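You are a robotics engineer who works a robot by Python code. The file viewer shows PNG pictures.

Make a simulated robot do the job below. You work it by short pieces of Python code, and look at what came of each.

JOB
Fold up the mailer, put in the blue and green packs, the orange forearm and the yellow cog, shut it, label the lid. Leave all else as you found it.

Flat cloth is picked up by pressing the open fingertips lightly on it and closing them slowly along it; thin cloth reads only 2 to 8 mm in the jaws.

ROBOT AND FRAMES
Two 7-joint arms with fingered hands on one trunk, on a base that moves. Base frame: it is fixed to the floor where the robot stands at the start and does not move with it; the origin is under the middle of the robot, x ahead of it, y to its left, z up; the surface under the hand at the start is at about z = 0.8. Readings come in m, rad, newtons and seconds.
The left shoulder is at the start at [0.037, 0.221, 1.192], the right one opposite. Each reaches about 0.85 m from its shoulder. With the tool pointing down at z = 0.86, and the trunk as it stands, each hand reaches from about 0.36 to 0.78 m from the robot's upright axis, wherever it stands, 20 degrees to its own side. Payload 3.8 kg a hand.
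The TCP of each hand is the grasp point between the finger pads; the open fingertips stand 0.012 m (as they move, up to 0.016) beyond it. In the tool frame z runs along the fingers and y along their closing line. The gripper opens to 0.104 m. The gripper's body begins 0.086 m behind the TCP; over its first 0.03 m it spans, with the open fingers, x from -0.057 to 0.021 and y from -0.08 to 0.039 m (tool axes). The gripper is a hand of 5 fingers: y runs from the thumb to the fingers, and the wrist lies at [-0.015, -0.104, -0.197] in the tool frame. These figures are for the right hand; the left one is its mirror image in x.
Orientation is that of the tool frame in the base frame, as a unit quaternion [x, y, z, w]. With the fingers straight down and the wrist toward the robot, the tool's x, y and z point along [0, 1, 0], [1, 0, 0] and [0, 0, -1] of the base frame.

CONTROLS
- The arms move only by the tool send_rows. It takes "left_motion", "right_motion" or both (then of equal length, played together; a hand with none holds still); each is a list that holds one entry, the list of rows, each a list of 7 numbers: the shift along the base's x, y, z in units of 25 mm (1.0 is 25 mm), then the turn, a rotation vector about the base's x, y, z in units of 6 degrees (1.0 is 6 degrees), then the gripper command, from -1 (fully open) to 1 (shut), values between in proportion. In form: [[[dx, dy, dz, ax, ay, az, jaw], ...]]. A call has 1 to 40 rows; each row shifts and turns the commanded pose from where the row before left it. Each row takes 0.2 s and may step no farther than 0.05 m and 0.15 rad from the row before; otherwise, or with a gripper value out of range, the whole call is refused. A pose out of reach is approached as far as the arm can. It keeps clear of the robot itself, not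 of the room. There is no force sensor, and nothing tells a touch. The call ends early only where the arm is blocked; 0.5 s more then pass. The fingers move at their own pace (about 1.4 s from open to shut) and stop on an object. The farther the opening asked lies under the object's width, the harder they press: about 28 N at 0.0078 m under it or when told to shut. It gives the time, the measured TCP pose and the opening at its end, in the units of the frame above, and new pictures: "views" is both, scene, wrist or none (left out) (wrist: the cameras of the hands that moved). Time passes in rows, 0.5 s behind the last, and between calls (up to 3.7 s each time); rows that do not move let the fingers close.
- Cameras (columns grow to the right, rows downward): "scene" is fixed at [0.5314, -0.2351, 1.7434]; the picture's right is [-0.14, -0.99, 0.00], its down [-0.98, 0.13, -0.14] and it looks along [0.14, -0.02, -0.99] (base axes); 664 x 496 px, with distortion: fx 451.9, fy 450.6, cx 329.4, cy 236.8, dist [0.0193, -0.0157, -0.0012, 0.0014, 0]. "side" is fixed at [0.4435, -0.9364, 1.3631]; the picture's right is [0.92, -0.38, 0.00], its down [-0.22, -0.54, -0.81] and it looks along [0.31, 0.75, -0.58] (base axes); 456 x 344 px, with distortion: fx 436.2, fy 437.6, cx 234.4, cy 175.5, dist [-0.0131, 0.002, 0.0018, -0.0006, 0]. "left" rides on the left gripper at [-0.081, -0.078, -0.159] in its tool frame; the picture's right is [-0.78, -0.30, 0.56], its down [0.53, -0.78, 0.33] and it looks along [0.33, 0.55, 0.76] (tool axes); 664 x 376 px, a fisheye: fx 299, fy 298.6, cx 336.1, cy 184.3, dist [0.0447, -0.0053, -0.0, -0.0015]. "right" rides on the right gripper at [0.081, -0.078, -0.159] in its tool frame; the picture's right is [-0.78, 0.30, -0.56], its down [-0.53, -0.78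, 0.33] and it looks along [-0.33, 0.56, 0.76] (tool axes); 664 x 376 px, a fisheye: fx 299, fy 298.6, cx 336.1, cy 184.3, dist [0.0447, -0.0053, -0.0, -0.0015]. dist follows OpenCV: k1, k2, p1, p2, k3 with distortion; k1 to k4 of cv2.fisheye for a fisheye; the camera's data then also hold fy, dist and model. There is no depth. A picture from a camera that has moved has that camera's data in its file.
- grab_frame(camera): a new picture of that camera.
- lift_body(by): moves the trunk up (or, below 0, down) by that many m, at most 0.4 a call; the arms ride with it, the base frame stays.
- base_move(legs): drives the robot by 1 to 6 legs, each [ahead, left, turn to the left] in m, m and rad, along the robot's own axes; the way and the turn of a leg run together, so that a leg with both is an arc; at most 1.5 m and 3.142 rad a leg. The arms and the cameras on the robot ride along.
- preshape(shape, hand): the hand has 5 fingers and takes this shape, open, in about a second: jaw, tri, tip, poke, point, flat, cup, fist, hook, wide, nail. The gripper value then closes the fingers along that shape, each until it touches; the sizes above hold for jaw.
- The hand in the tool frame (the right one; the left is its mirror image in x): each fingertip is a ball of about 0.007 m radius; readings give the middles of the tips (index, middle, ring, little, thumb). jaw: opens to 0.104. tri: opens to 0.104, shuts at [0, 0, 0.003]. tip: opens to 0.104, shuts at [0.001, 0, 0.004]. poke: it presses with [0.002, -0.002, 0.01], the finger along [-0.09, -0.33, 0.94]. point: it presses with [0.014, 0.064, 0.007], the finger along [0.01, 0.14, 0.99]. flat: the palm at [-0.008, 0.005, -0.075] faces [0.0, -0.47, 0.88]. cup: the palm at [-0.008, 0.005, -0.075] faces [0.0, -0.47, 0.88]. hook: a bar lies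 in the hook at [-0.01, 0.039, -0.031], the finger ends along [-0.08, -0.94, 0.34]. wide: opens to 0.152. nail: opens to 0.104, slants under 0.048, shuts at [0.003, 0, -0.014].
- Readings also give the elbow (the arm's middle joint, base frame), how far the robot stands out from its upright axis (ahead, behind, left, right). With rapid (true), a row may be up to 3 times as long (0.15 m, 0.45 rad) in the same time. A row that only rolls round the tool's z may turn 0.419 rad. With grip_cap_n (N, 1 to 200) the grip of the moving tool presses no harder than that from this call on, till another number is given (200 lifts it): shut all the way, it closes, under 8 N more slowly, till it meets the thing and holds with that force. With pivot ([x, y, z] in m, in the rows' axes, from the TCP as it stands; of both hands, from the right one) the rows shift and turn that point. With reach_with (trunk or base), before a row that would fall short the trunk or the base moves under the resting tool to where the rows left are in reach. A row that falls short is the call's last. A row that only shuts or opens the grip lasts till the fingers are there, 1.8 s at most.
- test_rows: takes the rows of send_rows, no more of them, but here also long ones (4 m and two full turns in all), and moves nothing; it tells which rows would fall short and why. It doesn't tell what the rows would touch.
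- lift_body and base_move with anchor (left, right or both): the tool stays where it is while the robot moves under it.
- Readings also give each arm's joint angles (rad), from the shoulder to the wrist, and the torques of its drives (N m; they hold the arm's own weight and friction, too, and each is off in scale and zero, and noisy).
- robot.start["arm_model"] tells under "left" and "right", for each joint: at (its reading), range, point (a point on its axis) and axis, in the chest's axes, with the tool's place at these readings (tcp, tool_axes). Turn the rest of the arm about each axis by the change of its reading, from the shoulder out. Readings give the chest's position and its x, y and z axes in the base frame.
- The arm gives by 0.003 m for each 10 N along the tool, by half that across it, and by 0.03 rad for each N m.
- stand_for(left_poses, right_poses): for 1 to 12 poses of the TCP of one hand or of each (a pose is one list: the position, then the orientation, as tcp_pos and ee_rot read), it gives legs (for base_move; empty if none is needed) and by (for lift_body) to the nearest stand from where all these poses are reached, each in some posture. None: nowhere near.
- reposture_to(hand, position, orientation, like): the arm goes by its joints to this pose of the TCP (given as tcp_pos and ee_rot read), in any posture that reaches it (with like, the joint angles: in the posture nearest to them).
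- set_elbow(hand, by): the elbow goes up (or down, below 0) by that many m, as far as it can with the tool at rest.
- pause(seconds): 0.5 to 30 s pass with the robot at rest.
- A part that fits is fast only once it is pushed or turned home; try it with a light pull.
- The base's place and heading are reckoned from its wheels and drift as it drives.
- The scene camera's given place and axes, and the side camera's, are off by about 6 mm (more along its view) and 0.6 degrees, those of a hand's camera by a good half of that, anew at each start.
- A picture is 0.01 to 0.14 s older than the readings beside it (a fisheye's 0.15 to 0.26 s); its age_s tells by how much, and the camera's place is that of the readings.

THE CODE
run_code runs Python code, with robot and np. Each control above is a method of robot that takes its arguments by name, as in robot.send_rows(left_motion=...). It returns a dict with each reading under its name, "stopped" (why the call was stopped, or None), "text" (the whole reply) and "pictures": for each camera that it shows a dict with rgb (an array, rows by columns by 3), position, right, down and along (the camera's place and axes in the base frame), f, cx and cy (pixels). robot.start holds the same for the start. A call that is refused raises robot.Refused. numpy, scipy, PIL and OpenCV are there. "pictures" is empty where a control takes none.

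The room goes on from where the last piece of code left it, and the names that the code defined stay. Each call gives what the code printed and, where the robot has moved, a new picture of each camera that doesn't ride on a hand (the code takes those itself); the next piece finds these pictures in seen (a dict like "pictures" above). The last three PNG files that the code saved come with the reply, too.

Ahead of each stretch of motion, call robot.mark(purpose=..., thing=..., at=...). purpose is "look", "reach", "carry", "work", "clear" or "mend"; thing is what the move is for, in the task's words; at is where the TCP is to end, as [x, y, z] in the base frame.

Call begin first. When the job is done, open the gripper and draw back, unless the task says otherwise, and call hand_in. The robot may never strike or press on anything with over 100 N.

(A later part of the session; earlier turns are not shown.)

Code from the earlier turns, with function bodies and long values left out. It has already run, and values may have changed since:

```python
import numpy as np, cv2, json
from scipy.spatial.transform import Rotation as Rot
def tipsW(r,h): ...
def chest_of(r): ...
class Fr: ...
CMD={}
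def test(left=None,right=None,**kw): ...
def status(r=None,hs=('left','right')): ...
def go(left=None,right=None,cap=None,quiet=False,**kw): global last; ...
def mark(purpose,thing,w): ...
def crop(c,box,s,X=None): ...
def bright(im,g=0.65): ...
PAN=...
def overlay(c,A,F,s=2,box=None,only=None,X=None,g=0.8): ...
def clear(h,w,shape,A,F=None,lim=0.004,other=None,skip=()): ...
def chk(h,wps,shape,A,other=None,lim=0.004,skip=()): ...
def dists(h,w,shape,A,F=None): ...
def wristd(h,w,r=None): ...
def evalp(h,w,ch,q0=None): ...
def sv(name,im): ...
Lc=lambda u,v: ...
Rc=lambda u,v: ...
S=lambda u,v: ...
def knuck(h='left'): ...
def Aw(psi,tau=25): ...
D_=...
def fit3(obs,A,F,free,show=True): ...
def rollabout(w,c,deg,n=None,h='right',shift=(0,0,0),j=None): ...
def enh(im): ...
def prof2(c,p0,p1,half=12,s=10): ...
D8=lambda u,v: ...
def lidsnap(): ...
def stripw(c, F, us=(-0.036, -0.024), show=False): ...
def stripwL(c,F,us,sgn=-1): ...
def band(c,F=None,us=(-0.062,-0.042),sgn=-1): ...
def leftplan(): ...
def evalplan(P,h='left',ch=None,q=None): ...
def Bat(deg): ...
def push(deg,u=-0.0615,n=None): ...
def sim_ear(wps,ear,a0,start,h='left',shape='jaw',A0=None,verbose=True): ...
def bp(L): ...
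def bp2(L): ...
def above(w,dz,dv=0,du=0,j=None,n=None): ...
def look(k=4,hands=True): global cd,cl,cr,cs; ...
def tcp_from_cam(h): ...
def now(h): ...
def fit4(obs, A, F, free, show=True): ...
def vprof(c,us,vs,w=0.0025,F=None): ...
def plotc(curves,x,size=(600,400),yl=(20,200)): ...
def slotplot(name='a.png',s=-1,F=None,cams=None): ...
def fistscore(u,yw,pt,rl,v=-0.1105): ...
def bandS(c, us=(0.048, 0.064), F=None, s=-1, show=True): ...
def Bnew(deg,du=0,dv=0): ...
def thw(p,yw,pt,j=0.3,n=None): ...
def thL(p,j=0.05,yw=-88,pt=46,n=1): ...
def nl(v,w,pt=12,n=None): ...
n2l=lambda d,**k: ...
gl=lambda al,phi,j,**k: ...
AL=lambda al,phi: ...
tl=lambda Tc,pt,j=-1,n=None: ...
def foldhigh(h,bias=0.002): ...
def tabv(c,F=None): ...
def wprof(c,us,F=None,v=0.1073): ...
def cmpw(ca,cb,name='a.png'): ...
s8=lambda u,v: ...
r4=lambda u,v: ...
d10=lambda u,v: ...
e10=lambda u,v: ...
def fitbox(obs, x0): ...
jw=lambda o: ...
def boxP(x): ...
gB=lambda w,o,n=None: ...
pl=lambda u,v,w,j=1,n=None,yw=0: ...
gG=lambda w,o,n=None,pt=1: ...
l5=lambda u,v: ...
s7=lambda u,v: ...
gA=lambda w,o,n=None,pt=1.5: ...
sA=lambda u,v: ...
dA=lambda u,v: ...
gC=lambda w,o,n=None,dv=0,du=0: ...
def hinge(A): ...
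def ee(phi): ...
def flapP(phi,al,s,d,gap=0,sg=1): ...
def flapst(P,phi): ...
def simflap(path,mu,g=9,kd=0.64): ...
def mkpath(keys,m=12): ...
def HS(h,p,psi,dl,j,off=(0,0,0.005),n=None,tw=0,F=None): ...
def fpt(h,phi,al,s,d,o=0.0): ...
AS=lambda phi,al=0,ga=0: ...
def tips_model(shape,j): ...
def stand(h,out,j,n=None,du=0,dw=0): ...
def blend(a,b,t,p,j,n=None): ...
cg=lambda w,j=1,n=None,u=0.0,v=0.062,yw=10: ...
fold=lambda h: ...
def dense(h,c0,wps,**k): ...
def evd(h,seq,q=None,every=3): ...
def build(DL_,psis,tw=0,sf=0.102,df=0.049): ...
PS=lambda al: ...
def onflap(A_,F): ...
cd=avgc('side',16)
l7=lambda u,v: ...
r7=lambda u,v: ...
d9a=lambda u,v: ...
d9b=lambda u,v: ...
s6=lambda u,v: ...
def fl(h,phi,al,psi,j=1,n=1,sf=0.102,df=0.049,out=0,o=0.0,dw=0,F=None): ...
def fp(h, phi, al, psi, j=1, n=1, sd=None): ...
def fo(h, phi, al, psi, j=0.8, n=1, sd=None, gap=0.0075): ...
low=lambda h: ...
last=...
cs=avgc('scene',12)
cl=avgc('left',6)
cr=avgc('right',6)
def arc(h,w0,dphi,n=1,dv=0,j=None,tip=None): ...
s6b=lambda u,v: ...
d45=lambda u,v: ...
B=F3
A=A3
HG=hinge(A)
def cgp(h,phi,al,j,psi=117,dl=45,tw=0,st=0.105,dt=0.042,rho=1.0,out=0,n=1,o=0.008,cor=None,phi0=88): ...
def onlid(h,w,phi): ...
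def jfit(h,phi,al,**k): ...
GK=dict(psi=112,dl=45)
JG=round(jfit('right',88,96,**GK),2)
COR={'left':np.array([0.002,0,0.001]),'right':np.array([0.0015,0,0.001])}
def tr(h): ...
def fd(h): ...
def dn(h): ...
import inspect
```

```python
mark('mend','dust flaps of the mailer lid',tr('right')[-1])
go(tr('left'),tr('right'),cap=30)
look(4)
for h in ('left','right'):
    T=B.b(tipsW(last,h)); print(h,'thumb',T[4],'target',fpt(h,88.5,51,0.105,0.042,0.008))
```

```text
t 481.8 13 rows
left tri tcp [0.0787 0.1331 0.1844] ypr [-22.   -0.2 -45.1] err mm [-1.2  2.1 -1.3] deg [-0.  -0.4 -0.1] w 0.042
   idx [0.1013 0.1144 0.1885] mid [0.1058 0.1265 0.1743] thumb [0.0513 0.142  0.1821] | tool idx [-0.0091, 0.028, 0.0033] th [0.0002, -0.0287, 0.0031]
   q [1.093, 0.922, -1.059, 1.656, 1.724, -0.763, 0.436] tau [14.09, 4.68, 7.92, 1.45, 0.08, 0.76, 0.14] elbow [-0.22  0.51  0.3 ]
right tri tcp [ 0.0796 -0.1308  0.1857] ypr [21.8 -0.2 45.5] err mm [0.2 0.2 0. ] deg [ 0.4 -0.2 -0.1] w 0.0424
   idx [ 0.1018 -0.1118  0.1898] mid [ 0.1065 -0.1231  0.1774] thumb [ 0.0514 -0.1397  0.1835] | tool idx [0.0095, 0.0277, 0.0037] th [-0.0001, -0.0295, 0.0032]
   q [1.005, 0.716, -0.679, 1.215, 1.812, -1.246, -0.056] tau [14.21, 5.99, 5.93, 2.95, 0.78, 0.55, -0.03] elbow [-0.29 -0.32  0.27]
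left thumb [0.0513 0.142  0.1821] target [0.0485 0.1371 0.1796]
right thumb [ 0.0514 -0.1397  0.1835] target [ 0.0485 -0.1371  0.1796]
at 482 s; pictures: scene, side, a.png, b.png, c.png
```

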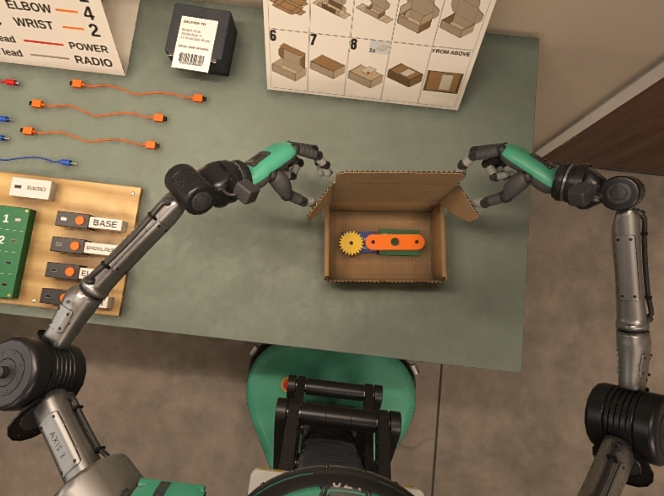

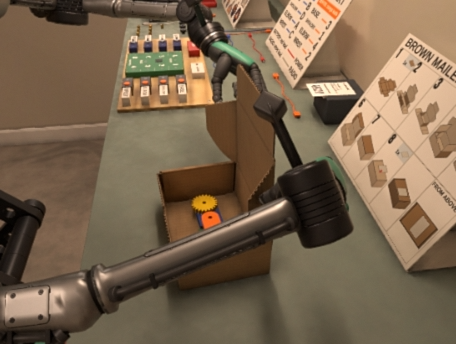

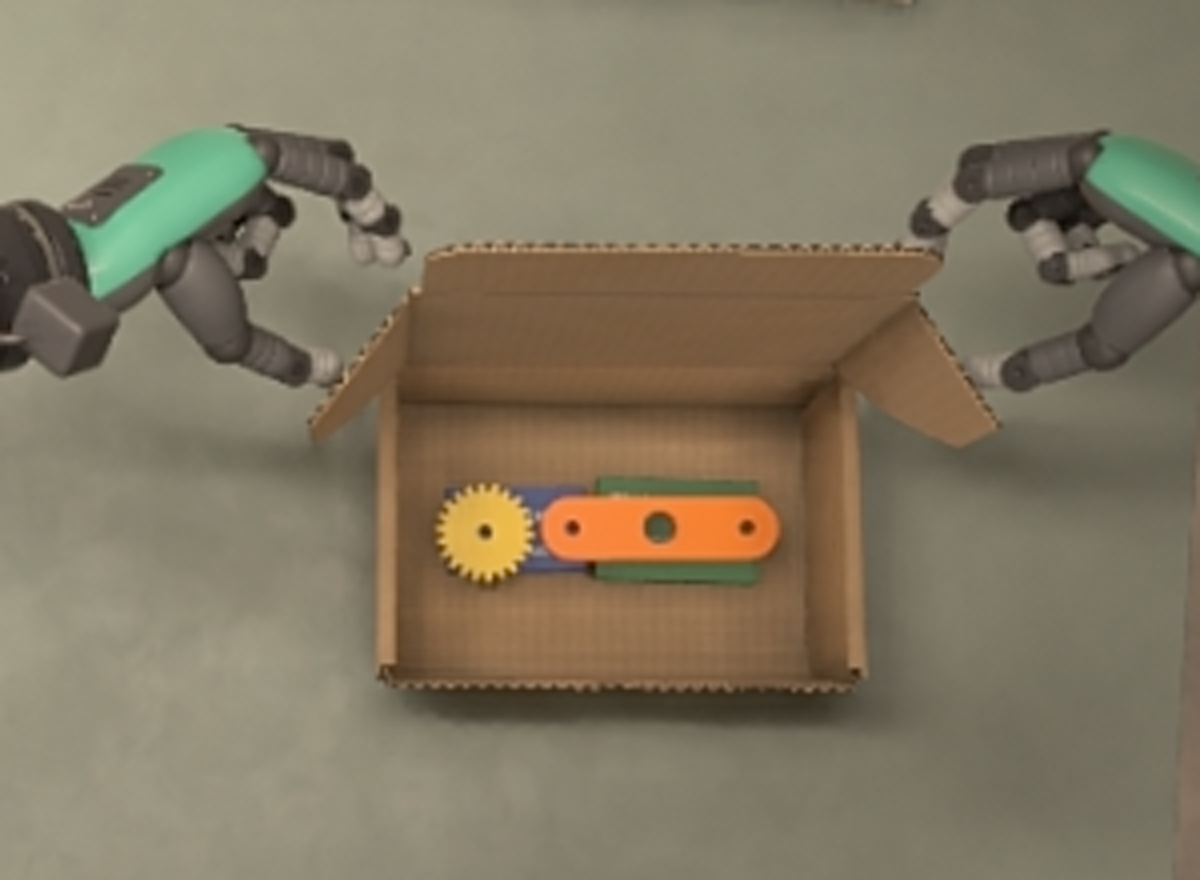

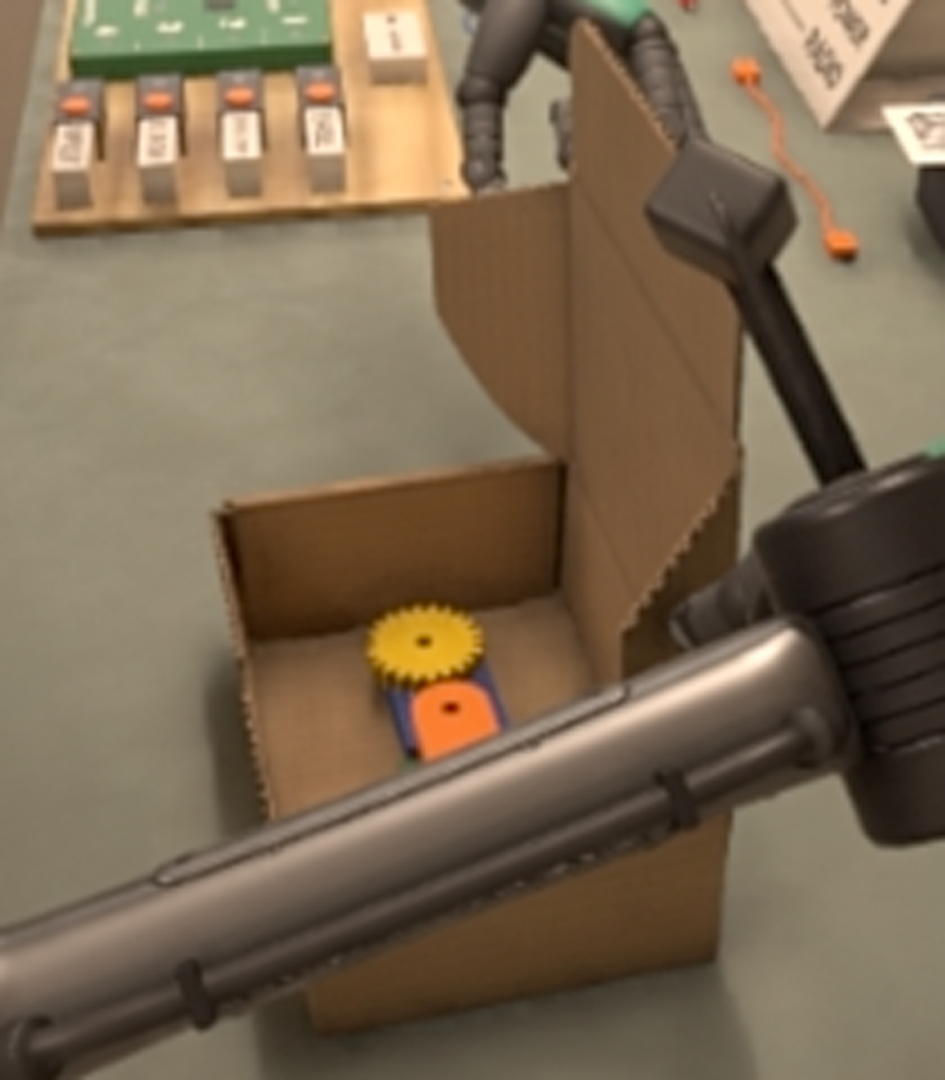

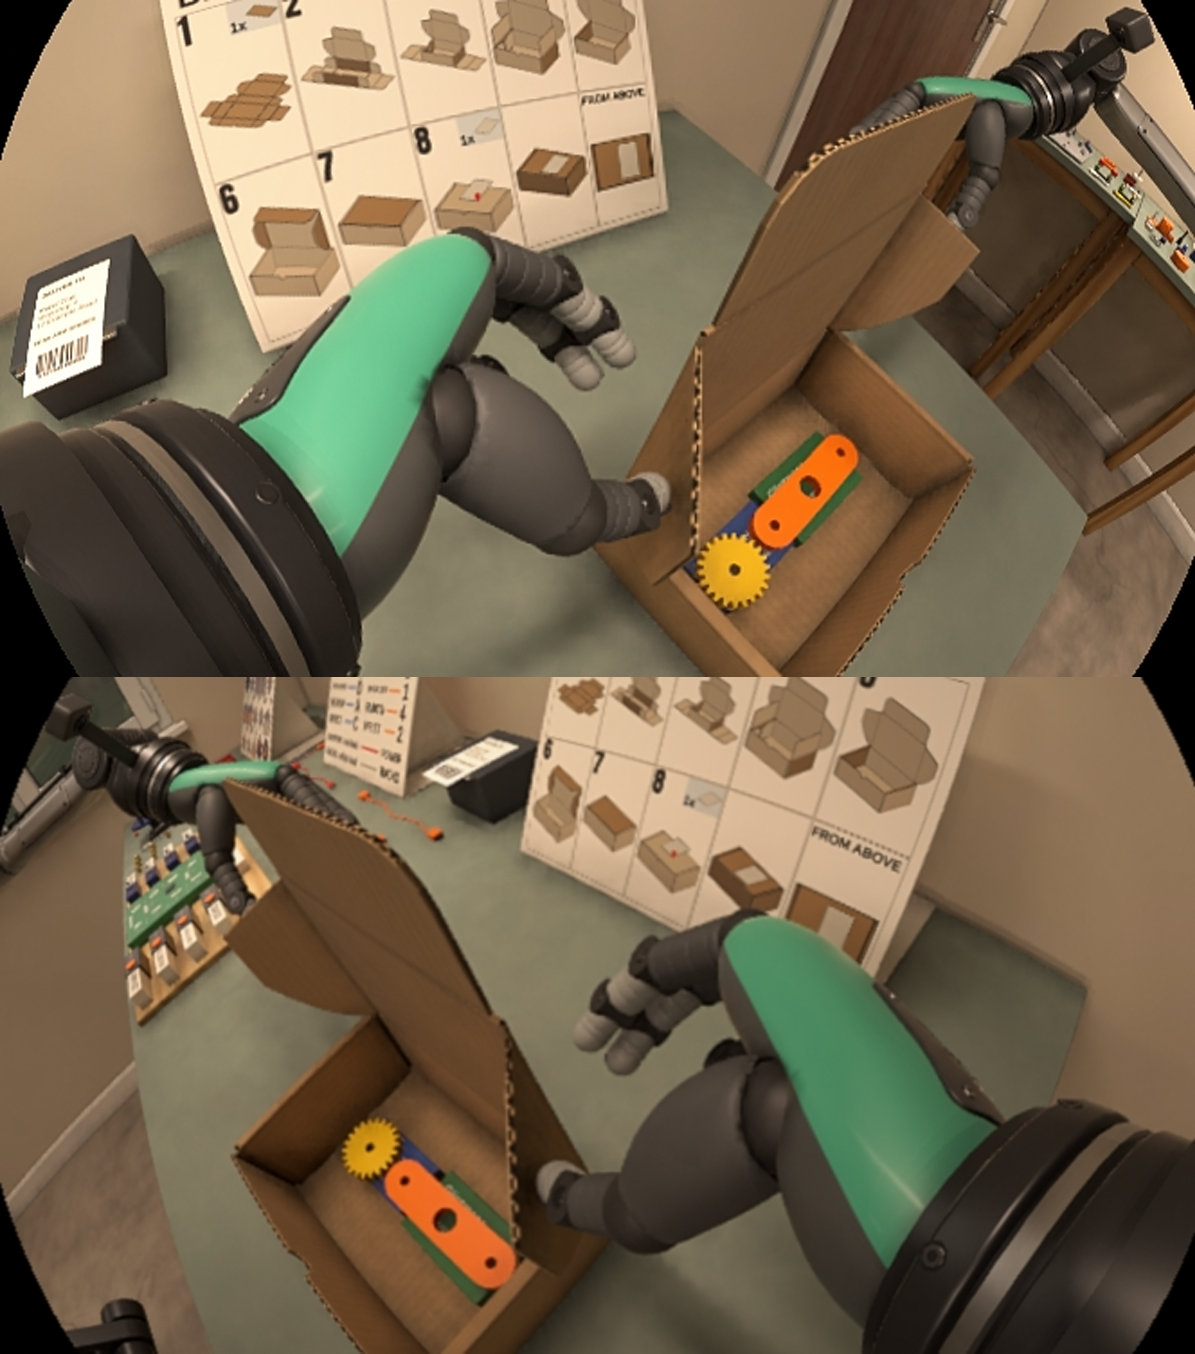

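```python
sv('d.png',bright(crop(cl,(90,0,380,200),4),0.9))
COR={'left':np.array([0.001,-0.002,0.001]),'right':np.array([0.0,0.,0.])}
mark('work','dust flaps of the mailer lid',fd('right')[-1])
go(fd('left'),fd('right'),cap=30)
look(4)
for h in ('left','right'):
    T=B.b(tipsW(last,h)); print(h,'thumb',T[4],'target',fpt(h,88.5,95,0.105,0.042,0.008),'idx',T[0],'mid',T[1])
```

```text
t 483.1 4 rows
left tri tcp [0.0611 0.0984 0.1822] ypr [-22.2  -0.2 -45. ] err mm [-1.7  0.4 -0.2] deg [ 0.  -0.4 -0.3] w 0.044
   idx [0.0837 0.0797 0.1862] mid [0.0882 0.0918 0.1721] thumb [0.0332 0.109  0.1796] | tool idx [-0.0091, 0.028, 0.0033] th [0.0013, -0.0298, 0.0025]
   q [1.101, 0.89, -1.098, 1.728, 1.602, -0.723, 0.581] tau [14.36, 2.03, 7.74, 1.82, 0.35, 0.99, 0.15] elbow [-0.22  0.5   0.3 ]
right tri tcp [ 0.0612 -0.0999  0.1821] ypr [21.7 -0.4 45.5] err mm [-0.7  0.2  0.7] deg [ 0.4 -0.  -0. ] w 0.0417
   idx [ 0.0834 -0.0809  0.1861] mid [ 0.0881 -0.0921  0.1737] thumb [ 0.0329 -0.1098  0.1795] | tool idx [0.0095, 0.0277, 0.0037] th [-0.001, -0.03, 0.0029]
   q [0.953, 0.757, -0.71, 1.37, 1.805, -1.164, 0.031] tau [13.67, 2.96, 5.7, 2.97, 1.11, 0.43, -0.06] elbow [-0.3  -0.33  0.26]
left thumb [0.0332 0.109  0.1796] target [0.0336 0.1088 0.1792] idx [0.0837 0.0797 0.1862] mid [0.0882 0.0918 0.1721]
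right thumb [ 0.0329 -0.1098  0.1795] target [ 0.0336 -0.1088  0.1792] idx [ 0.0834 -0.0809  0.1861] mid [ 0.0881 -0.0921  0.1737]
at 483 s; pictures: scene, side, a.png, b.png, c.png
```

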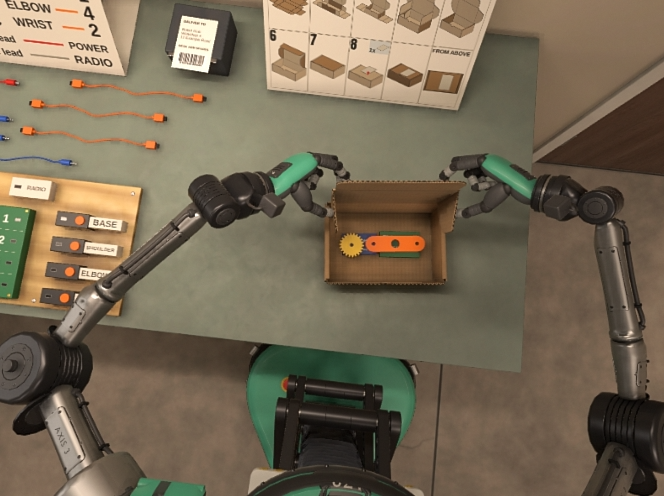

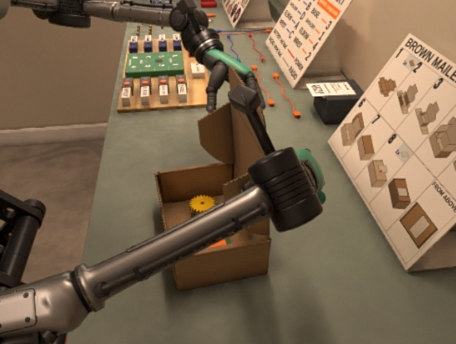

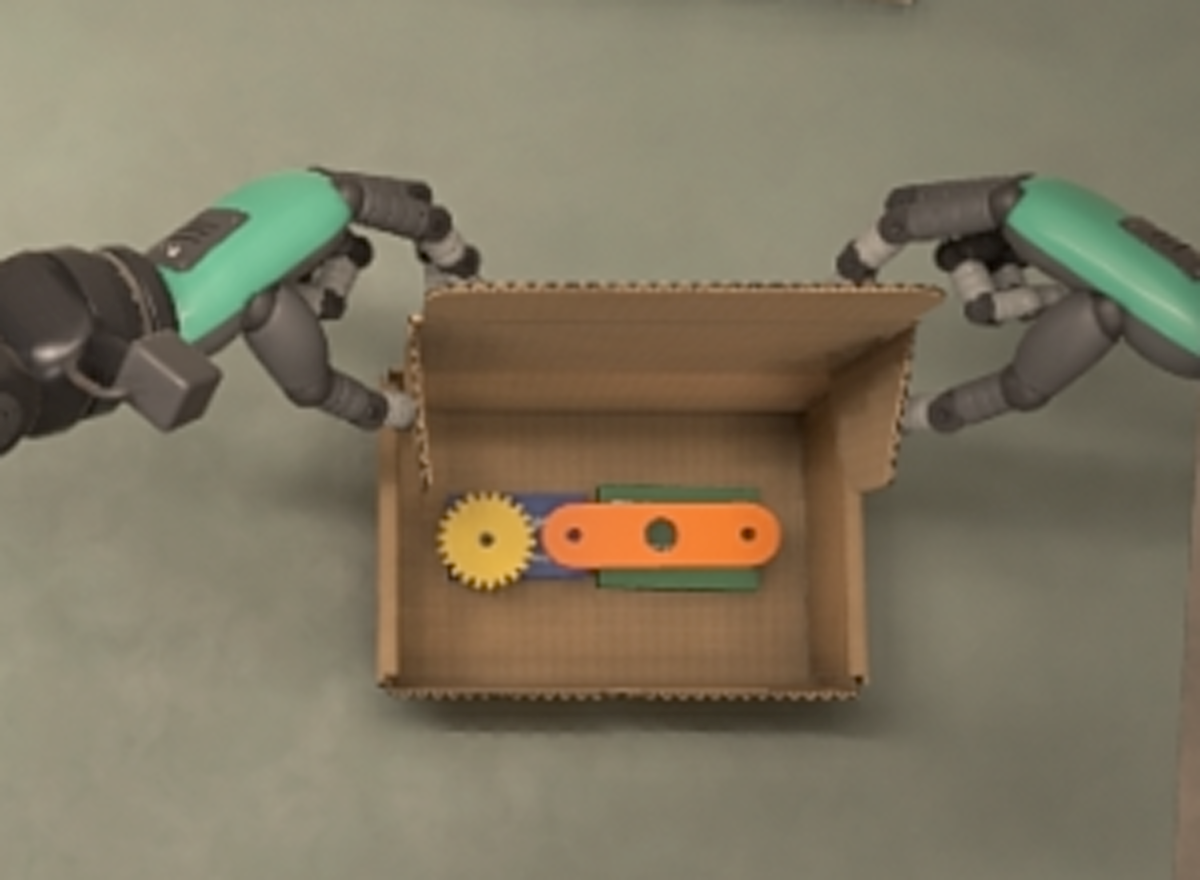

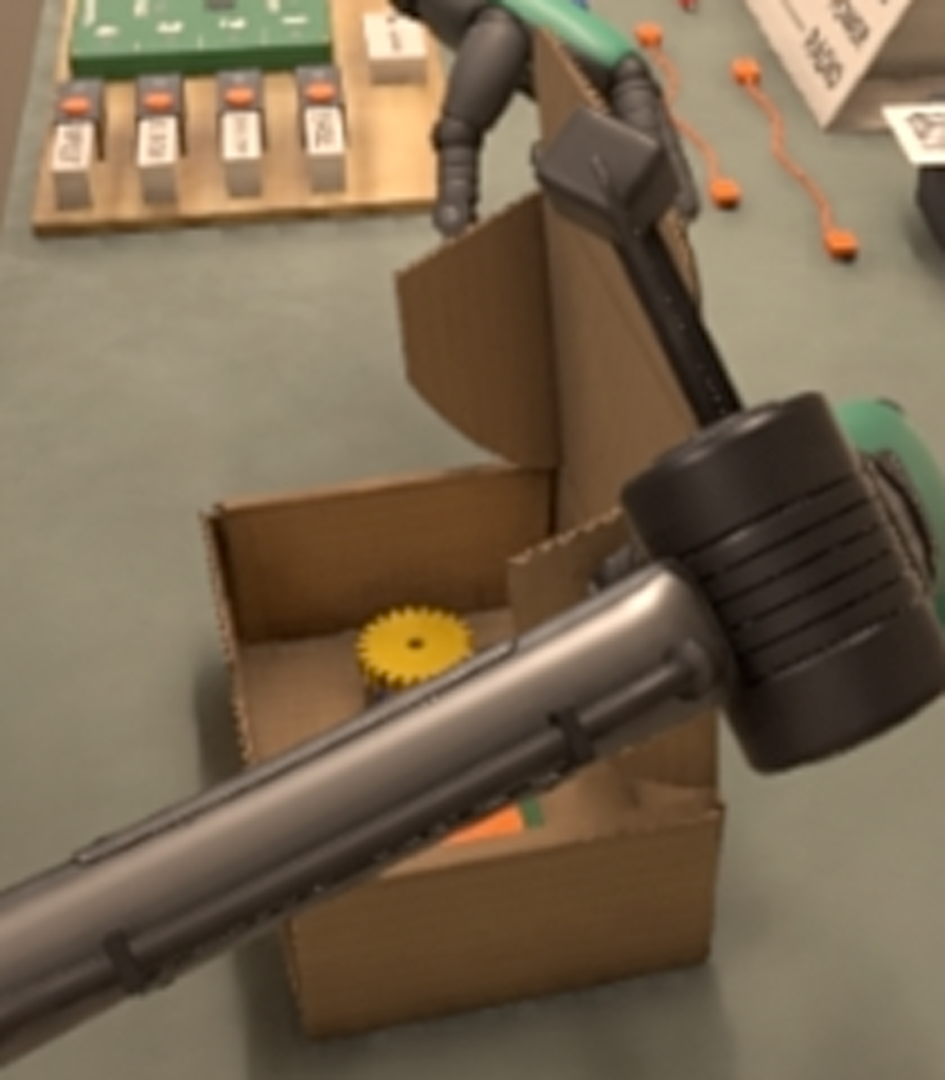

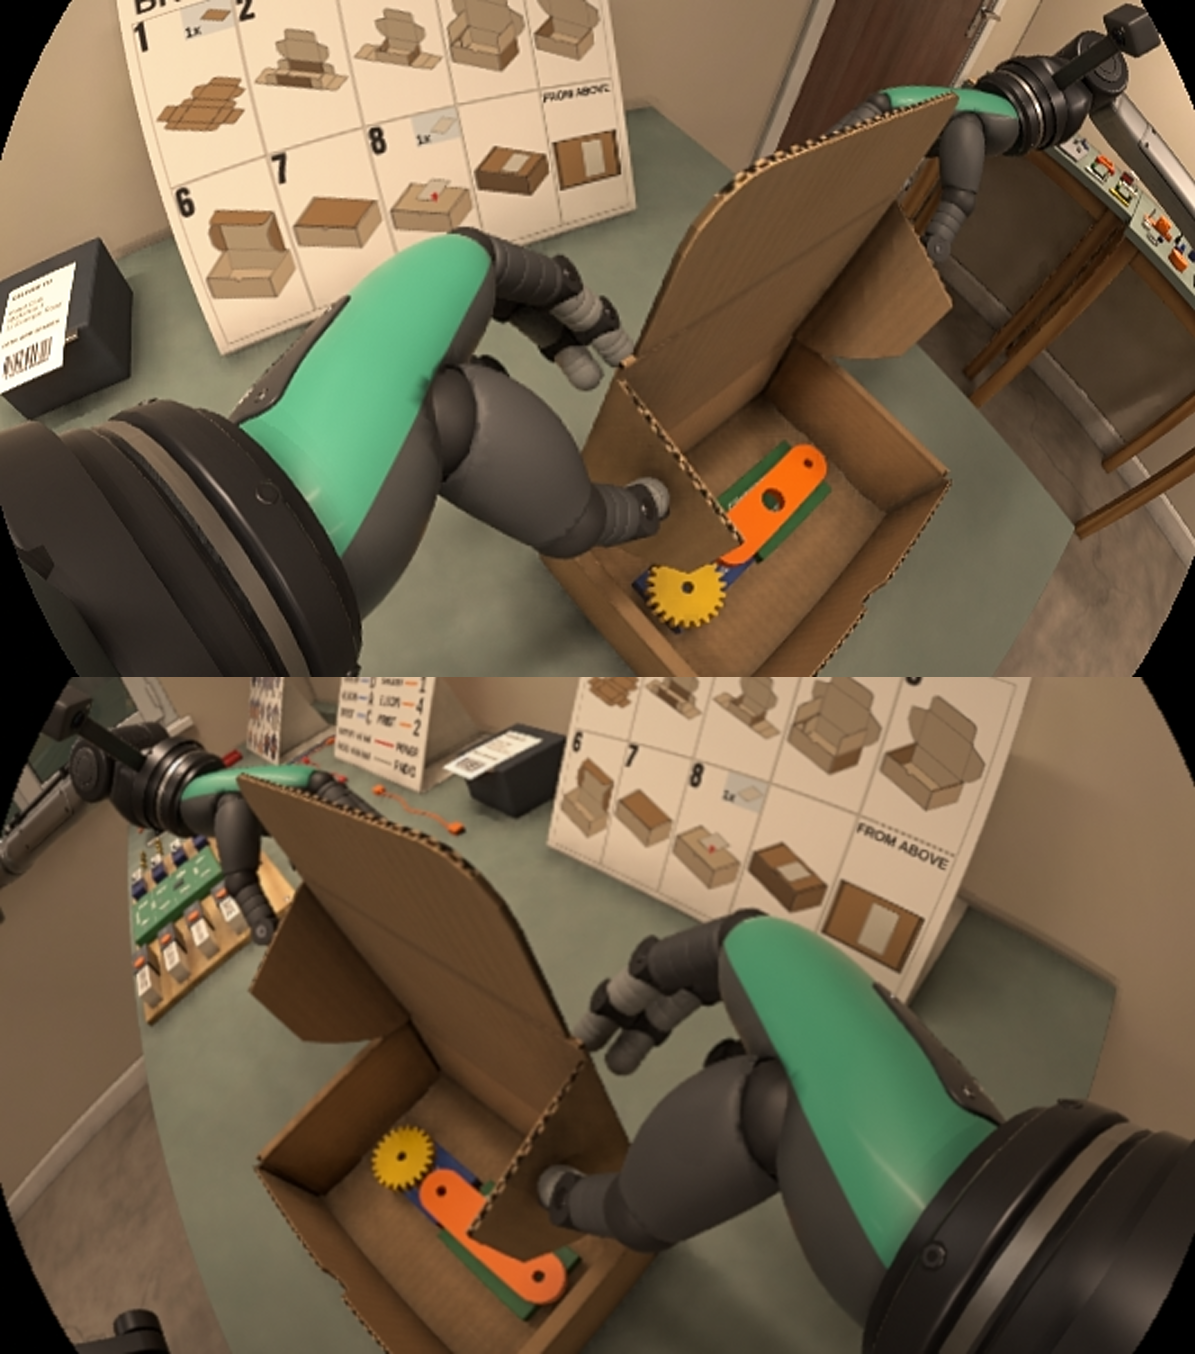

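```python
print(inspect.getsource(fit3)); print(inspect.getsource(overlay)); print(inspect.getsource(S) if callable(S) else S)
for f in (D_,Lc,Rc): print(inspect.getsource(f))
print({k:(v[0],v[1],v[2],np.array(v[3]).round(4).tolist()) for k,v in PAN.items() if k in('lid','dL','dR','tuck','back','front','oL','oR')})
```

```text
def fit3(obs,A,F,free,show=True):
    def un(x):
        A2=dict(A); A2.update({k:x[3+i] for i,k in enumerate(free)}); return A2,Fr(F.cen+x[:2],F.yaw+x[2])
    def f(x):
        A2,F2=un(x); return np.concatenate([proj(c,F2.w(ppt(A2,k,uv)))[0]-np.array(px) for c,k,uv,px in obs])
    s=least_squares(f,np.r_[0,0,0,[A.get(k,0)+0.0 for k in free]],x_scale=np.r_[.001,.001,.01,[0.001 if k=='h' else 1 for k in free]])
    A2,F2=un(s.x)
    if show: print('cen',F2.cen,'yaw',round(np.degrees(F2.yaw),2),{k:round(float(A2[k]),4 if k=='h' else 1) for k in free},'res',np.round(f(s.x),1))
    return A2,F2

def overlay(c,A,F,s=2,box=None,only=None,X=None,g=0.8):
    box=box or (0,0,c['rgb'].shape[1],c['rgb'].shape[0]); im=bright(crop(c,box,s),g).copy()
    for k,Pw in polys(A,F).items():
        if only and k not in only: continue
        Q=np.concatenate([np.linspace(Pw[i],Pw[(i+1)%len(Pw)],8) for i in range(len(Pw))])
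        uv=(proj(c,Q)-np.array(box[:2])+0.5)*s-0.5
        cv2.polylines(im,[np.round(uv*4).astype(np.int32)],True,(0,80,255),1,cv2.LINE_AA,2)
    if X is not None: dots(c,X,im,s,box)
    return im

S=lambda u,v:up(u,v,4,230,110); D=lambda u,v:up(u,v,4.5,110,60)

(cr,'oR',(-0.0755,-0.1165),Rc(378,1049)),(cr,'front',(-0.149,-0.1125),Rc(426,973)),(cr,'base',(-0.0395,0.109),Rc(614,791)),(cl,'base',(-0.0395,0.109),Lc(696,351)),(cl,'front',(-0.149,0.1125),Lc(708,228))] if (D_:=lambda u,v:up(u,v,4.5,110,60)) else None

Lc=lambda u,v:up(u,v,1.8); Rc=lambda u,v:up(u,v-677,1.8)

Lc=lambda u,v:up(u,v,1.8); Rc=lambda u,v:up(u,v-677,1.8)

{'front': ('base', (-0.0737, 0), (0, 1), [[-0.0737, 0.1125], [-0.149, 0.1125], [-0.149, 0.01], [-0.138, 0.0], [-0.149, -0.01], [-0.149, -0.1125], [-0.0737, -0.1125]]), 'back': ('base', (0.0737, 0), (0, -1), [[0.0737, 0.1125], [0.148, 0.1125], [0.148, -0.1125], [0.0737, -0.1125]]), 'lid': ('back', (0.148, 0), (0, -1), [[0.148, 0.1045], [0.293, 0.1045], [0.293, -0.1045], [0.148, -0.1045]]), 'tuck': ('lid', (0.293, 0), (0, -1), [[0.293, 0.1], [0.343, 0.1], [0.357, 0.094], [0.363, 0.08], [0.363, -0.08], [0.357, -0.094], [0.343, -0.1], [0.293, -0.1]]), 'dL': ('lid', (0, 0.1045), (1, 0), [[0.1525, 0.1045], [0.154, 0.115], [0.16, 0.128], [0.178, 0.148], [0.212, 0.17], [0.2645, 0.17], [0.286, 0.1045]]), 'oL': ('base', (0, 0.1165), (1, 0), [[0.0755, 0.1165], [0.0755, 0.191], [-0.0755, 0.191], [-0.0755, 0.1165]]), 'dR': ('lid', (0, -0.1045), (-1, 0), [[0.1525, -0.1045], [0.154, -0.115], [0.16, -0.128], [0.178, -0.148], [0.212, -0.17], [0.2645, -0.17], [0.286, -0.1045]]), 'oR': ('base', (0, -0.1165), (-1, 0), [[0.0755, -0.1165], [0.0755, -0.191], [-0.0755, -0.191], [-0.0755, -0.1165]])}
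at 483 s; pictures: none, as the robot has not moved
```

```python
obs=[(cs,'dL',(0.2645,0.17),S(428,487)),(cs,'dR',(0.2645,-0.17),S(893,483)),(cs,'lid',(0.293,0.1045),S(414,318)),(cs,'lid',(0.293,-0.1045),S(920,322)),
(cl,'dL',(0.2645,0.17),Lc(741,543)),(cl,'lid',(0.293,0.1045),Lc(627,361)),(cl,'dR',(0.2645,-0.17),Lc(952,304)),(cl,'oR',(-0.0755,-0.191),Lc(948,478)),
(cr,'dR',(0.2645,-0.17),Rc(474,1234)),(cr,'lid',(0.293,-0.1045),Rc(582,1046)),(cr,'dL',(0.2645,0.17),Rc(252,991)),(cr,'oL',(-0.0755,0.191),Rc(257,1163)),
(cs,'oL',(-0.0755,0.191),S(379,686)),(cs,'oR',(-0.0755,-0.191),S(866,684)),(cd,'oR',(-0.0755,-0.1165),D_(308,1038)),(cd,'oR',(0.0755,-0.1165),D_(710,960)),(cd,'dL',(0.2645,0.17),D_(397,274)),(cd,'dR',(0.2645,-0.17),D_(510,561)),(cd,'oR',(0.0755,-0.191),D_(722,805))]
A1,B1=fit3(obs,dict(A,dL=95,dR=95),B,['lid','dL','dR'])
print(B.b(np.r_[B1.cen,0.799]), 'phi',180-A1['back']-A1['lid'])
sv('a.png',overlay(cs,A1,B1,4,(230,110,530,330)));sv('b.png',overlay(cl,A1,B1,3,(280,30,560,376)));sv('c.png',overlay(cr,A1,B1,3,(110,30,390,376)))
```

```text
cen [ 0.6278 -0.3589] yaw -7.82 {'lid': 7.9, 'dL': 95.9, 'dR': 93.7} res [ 0.1 -2.2  0.4 -0.8 -0.1 -0.9  0.4 -1.5  0.1 -0.6 -3.5  3.1  0.2 -0.  -0.2 -2.9 -2.8  2.   1.7  0.7 -2.4 -0.  -0.1 -0.9  1.3 -1.1  1.1 -0.2 -0.1  1.6  0.4
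  0.7 -0.1 -0.4  0.4  0.9 -0.1  2.8]
[-0.0065 -0.0014  0.    ] phi 86.09799740492382
at 483 s; pictures: a.png, b.png, c.png
```

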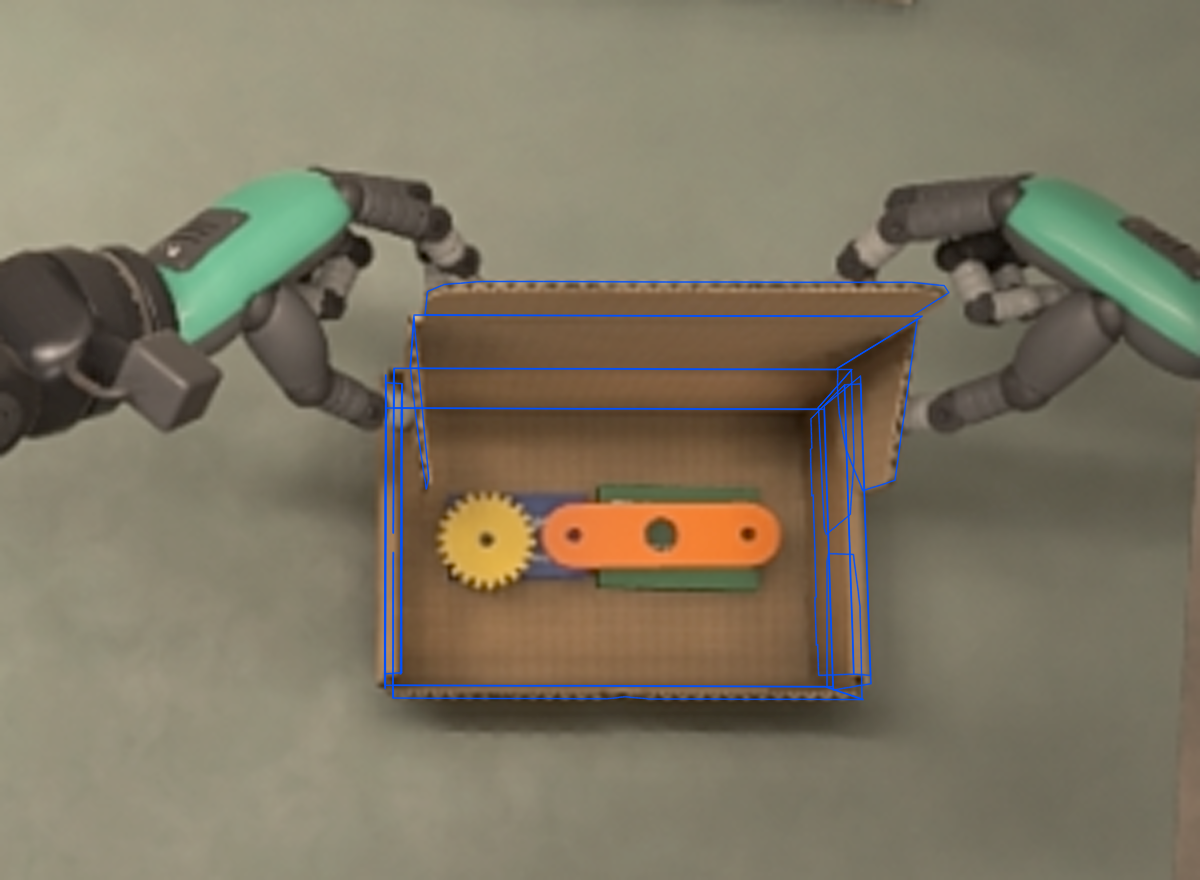

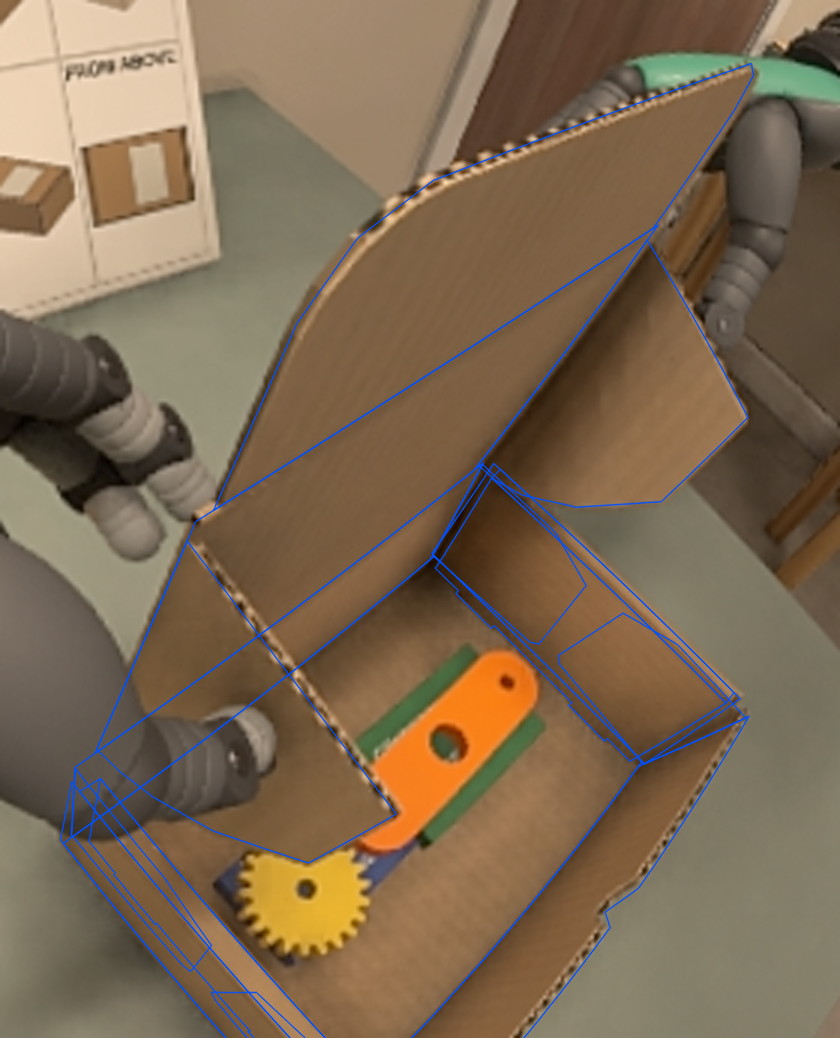

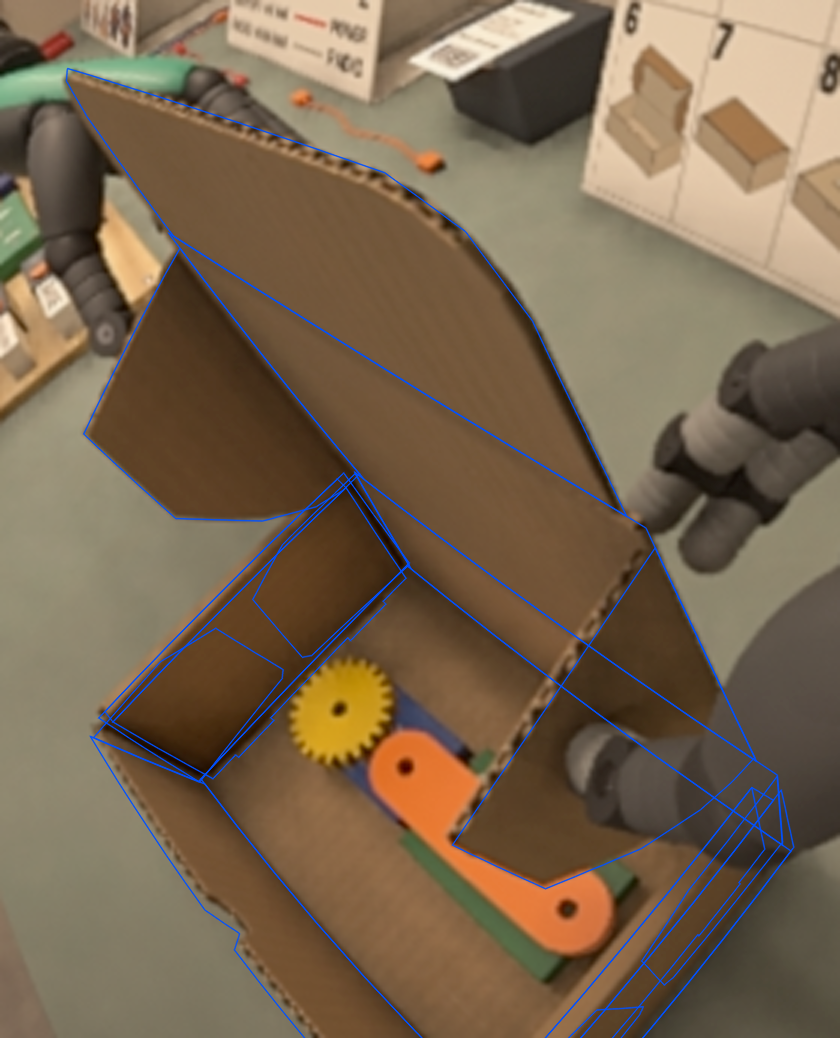

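```python
B=Fr(B1.cen+np.array([0.001,0.0007]),B1.yaw-np.radians(0.15)); A=A1
def swing(h,w0,dphi,j=None,rho=1.0,ds=0.0,dv=0.0,dn_=0.0,phi0=86,n=1):
    # rotate thumb tip about hinge by dphi (closing), orientation by rho*dphi
    j=w0['j'] if j is None else j; m=[1 if h=='right' else -1,1,1]
    th0=B.b(w0['p']+w0['R']@(tips_model('tri',w0['j'])[4]*m)); q=th0[[0,2]]-HG; e1,e2=ee(phi0); s_,d_=q@e1,q@e2
    e1,e2=ee(phi0-dphi); uw=HG+(s_+ds)*e1+(d_+dn_)*e2; th=np.array([uw[0],th0[1]-np.sign(th0[1])*dv,uw[1]])
    Rm=B.R@Rot.from_euler('y',-dphi*rho,degrees=True).as_matrix()@B.R.T@w0['R']
    return dict(p=B.w(th)-Rm@(tips_model('tri',j)[4]*m),R=Rm,j=j,n=n,off=np.zeros(3))
W0={h:dict(CMD[h]) for h in CMD}
J2=jw(0.034); print(J2)
P={h:[swing(h,W0[h],d,j=j,ds=ds,dv=0.0005,rho=0.9) for d,j,ds in ((4,J2,-0.001),(9,J2,-0.002),(14,J2,-0.003),(20,J2,-0.003))] for h in W0}
for h in P:
    print(h,onlid(h,W0[h],86).round(4).tolist(),onlid(h,P[h][-1],66).round(4).tolist(),clear(h,P[h][-1],'tri',AS(66,95)))
test(P['left'],P['right'])
```

```text
0.34615384615384603
left [[0.1079, 0.0786, 0.0197], [0.0958, 0.0895, 0.0232]] [[0.104, 0.0814, 0.0118], [0.0918, 0.0923, 0.0149]] ['lid:idxT 3', 'dL:thT -4']
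right [[0.107, 0.0802, 0.018], [0.0949, 0.0912, 0.0214]] [[0.1031, 0.0829, 0.0101], [0.0909, 0.0939, 0.0131]] ['lid:idxT 2', 'dR:thT -3']
4 rows: every row is in reach
left fingertips at the last pose, as now bent (base frame): [[0.688, -0.285, 0.976], [0.698, -0.275, 0.966], [0.686, -0.21, 0.991], [0.693, -0.198, 0.989], [0.646, -0.25, 0.955]]
right fingertips at the last pose, as now bent (base frame): [[0.665, -0.446, 0.974], [0.672, -0.458, 0.964], [0.642, -0.517, 0.988], [0.645, -0.53, 0.986], [0.615, -0.467, 0.952]]
at 483 s; pictures: scene, side
```

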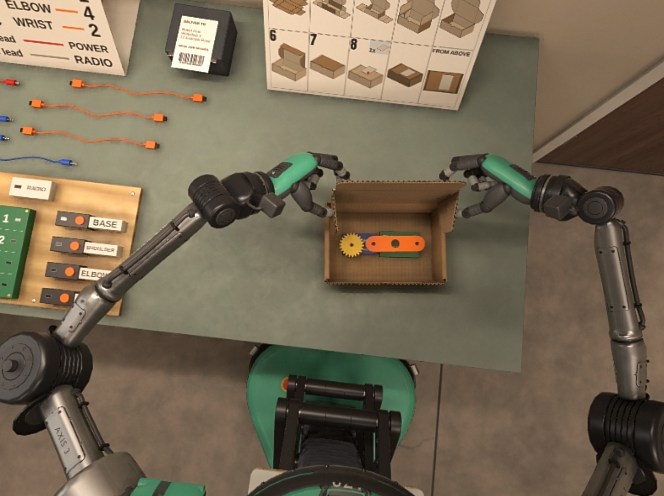

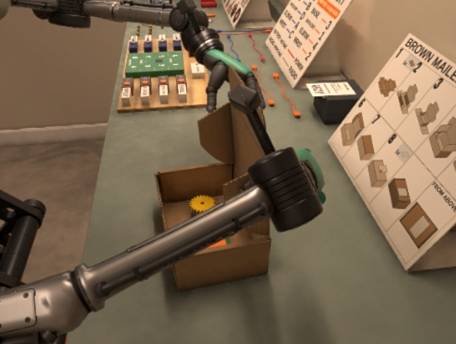

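```python
mark('work','lid of the mailer',P['right'][-1])
go(P['left'],P['right'],cap=30)
look(4)
sv('b.png',overlay(cs,AS(66,95),B,4,(230,110,530,330),only=['lid','dL','dR','oL','oR','tuck']))
```

```text
t 484.7 4 rows
left tri tcp [0.0294 0.0995 0.1695] ypr [-36.1  21.  -36.3] err mm [-1.2  0.   1.8] deg [-0.2 -0.6 -0.1] w 0.0315
   idx [0.0465 0.0818 0.1791] mid [0.0515 0.0951 0.1683] thumb [0.0111 0.1066 0.1611] | tool idx [-0.0091, 0.0245, 0.0038] th [0.0009, -0.0212, 0.0023]
   q [0.953, 1.045, -1.114, 2.014, 1.147, -0.428, 0.763] tau [10.65, 4.57, 5.47, 1.48, -0.02, 0.47, -0.04] elbow [-0.25  0.54  0.29]
right tri tcp [ 0.0289 -0.1008  0.1659] ypr [35.2 20.2 36.8] err mm [-0.4  0.1 -0.3] deg [0.2 0.3 0.1] w 0.0392
   idx [ 0.0464 -0.0843  0.1744] mid [ 0.054  -0.0957  0.1635] thumb [ 0.0002 -0.1104  0.1553] | tool idx [0.0078, 0.024, 0.0037] th [0.0006, -0.0319, 0.0028]
   q [0.634, 0.922, -0.559, 1.686, 1.85, -0.874, -0.201] tau [11.63, 6.83, 6.38, 2.79, 0.86, 0.68, 0.0] elbow [-0.36 -0.36  0.25]
at 485 s; pictures: scene, side, a.png, c.png, b.png
```

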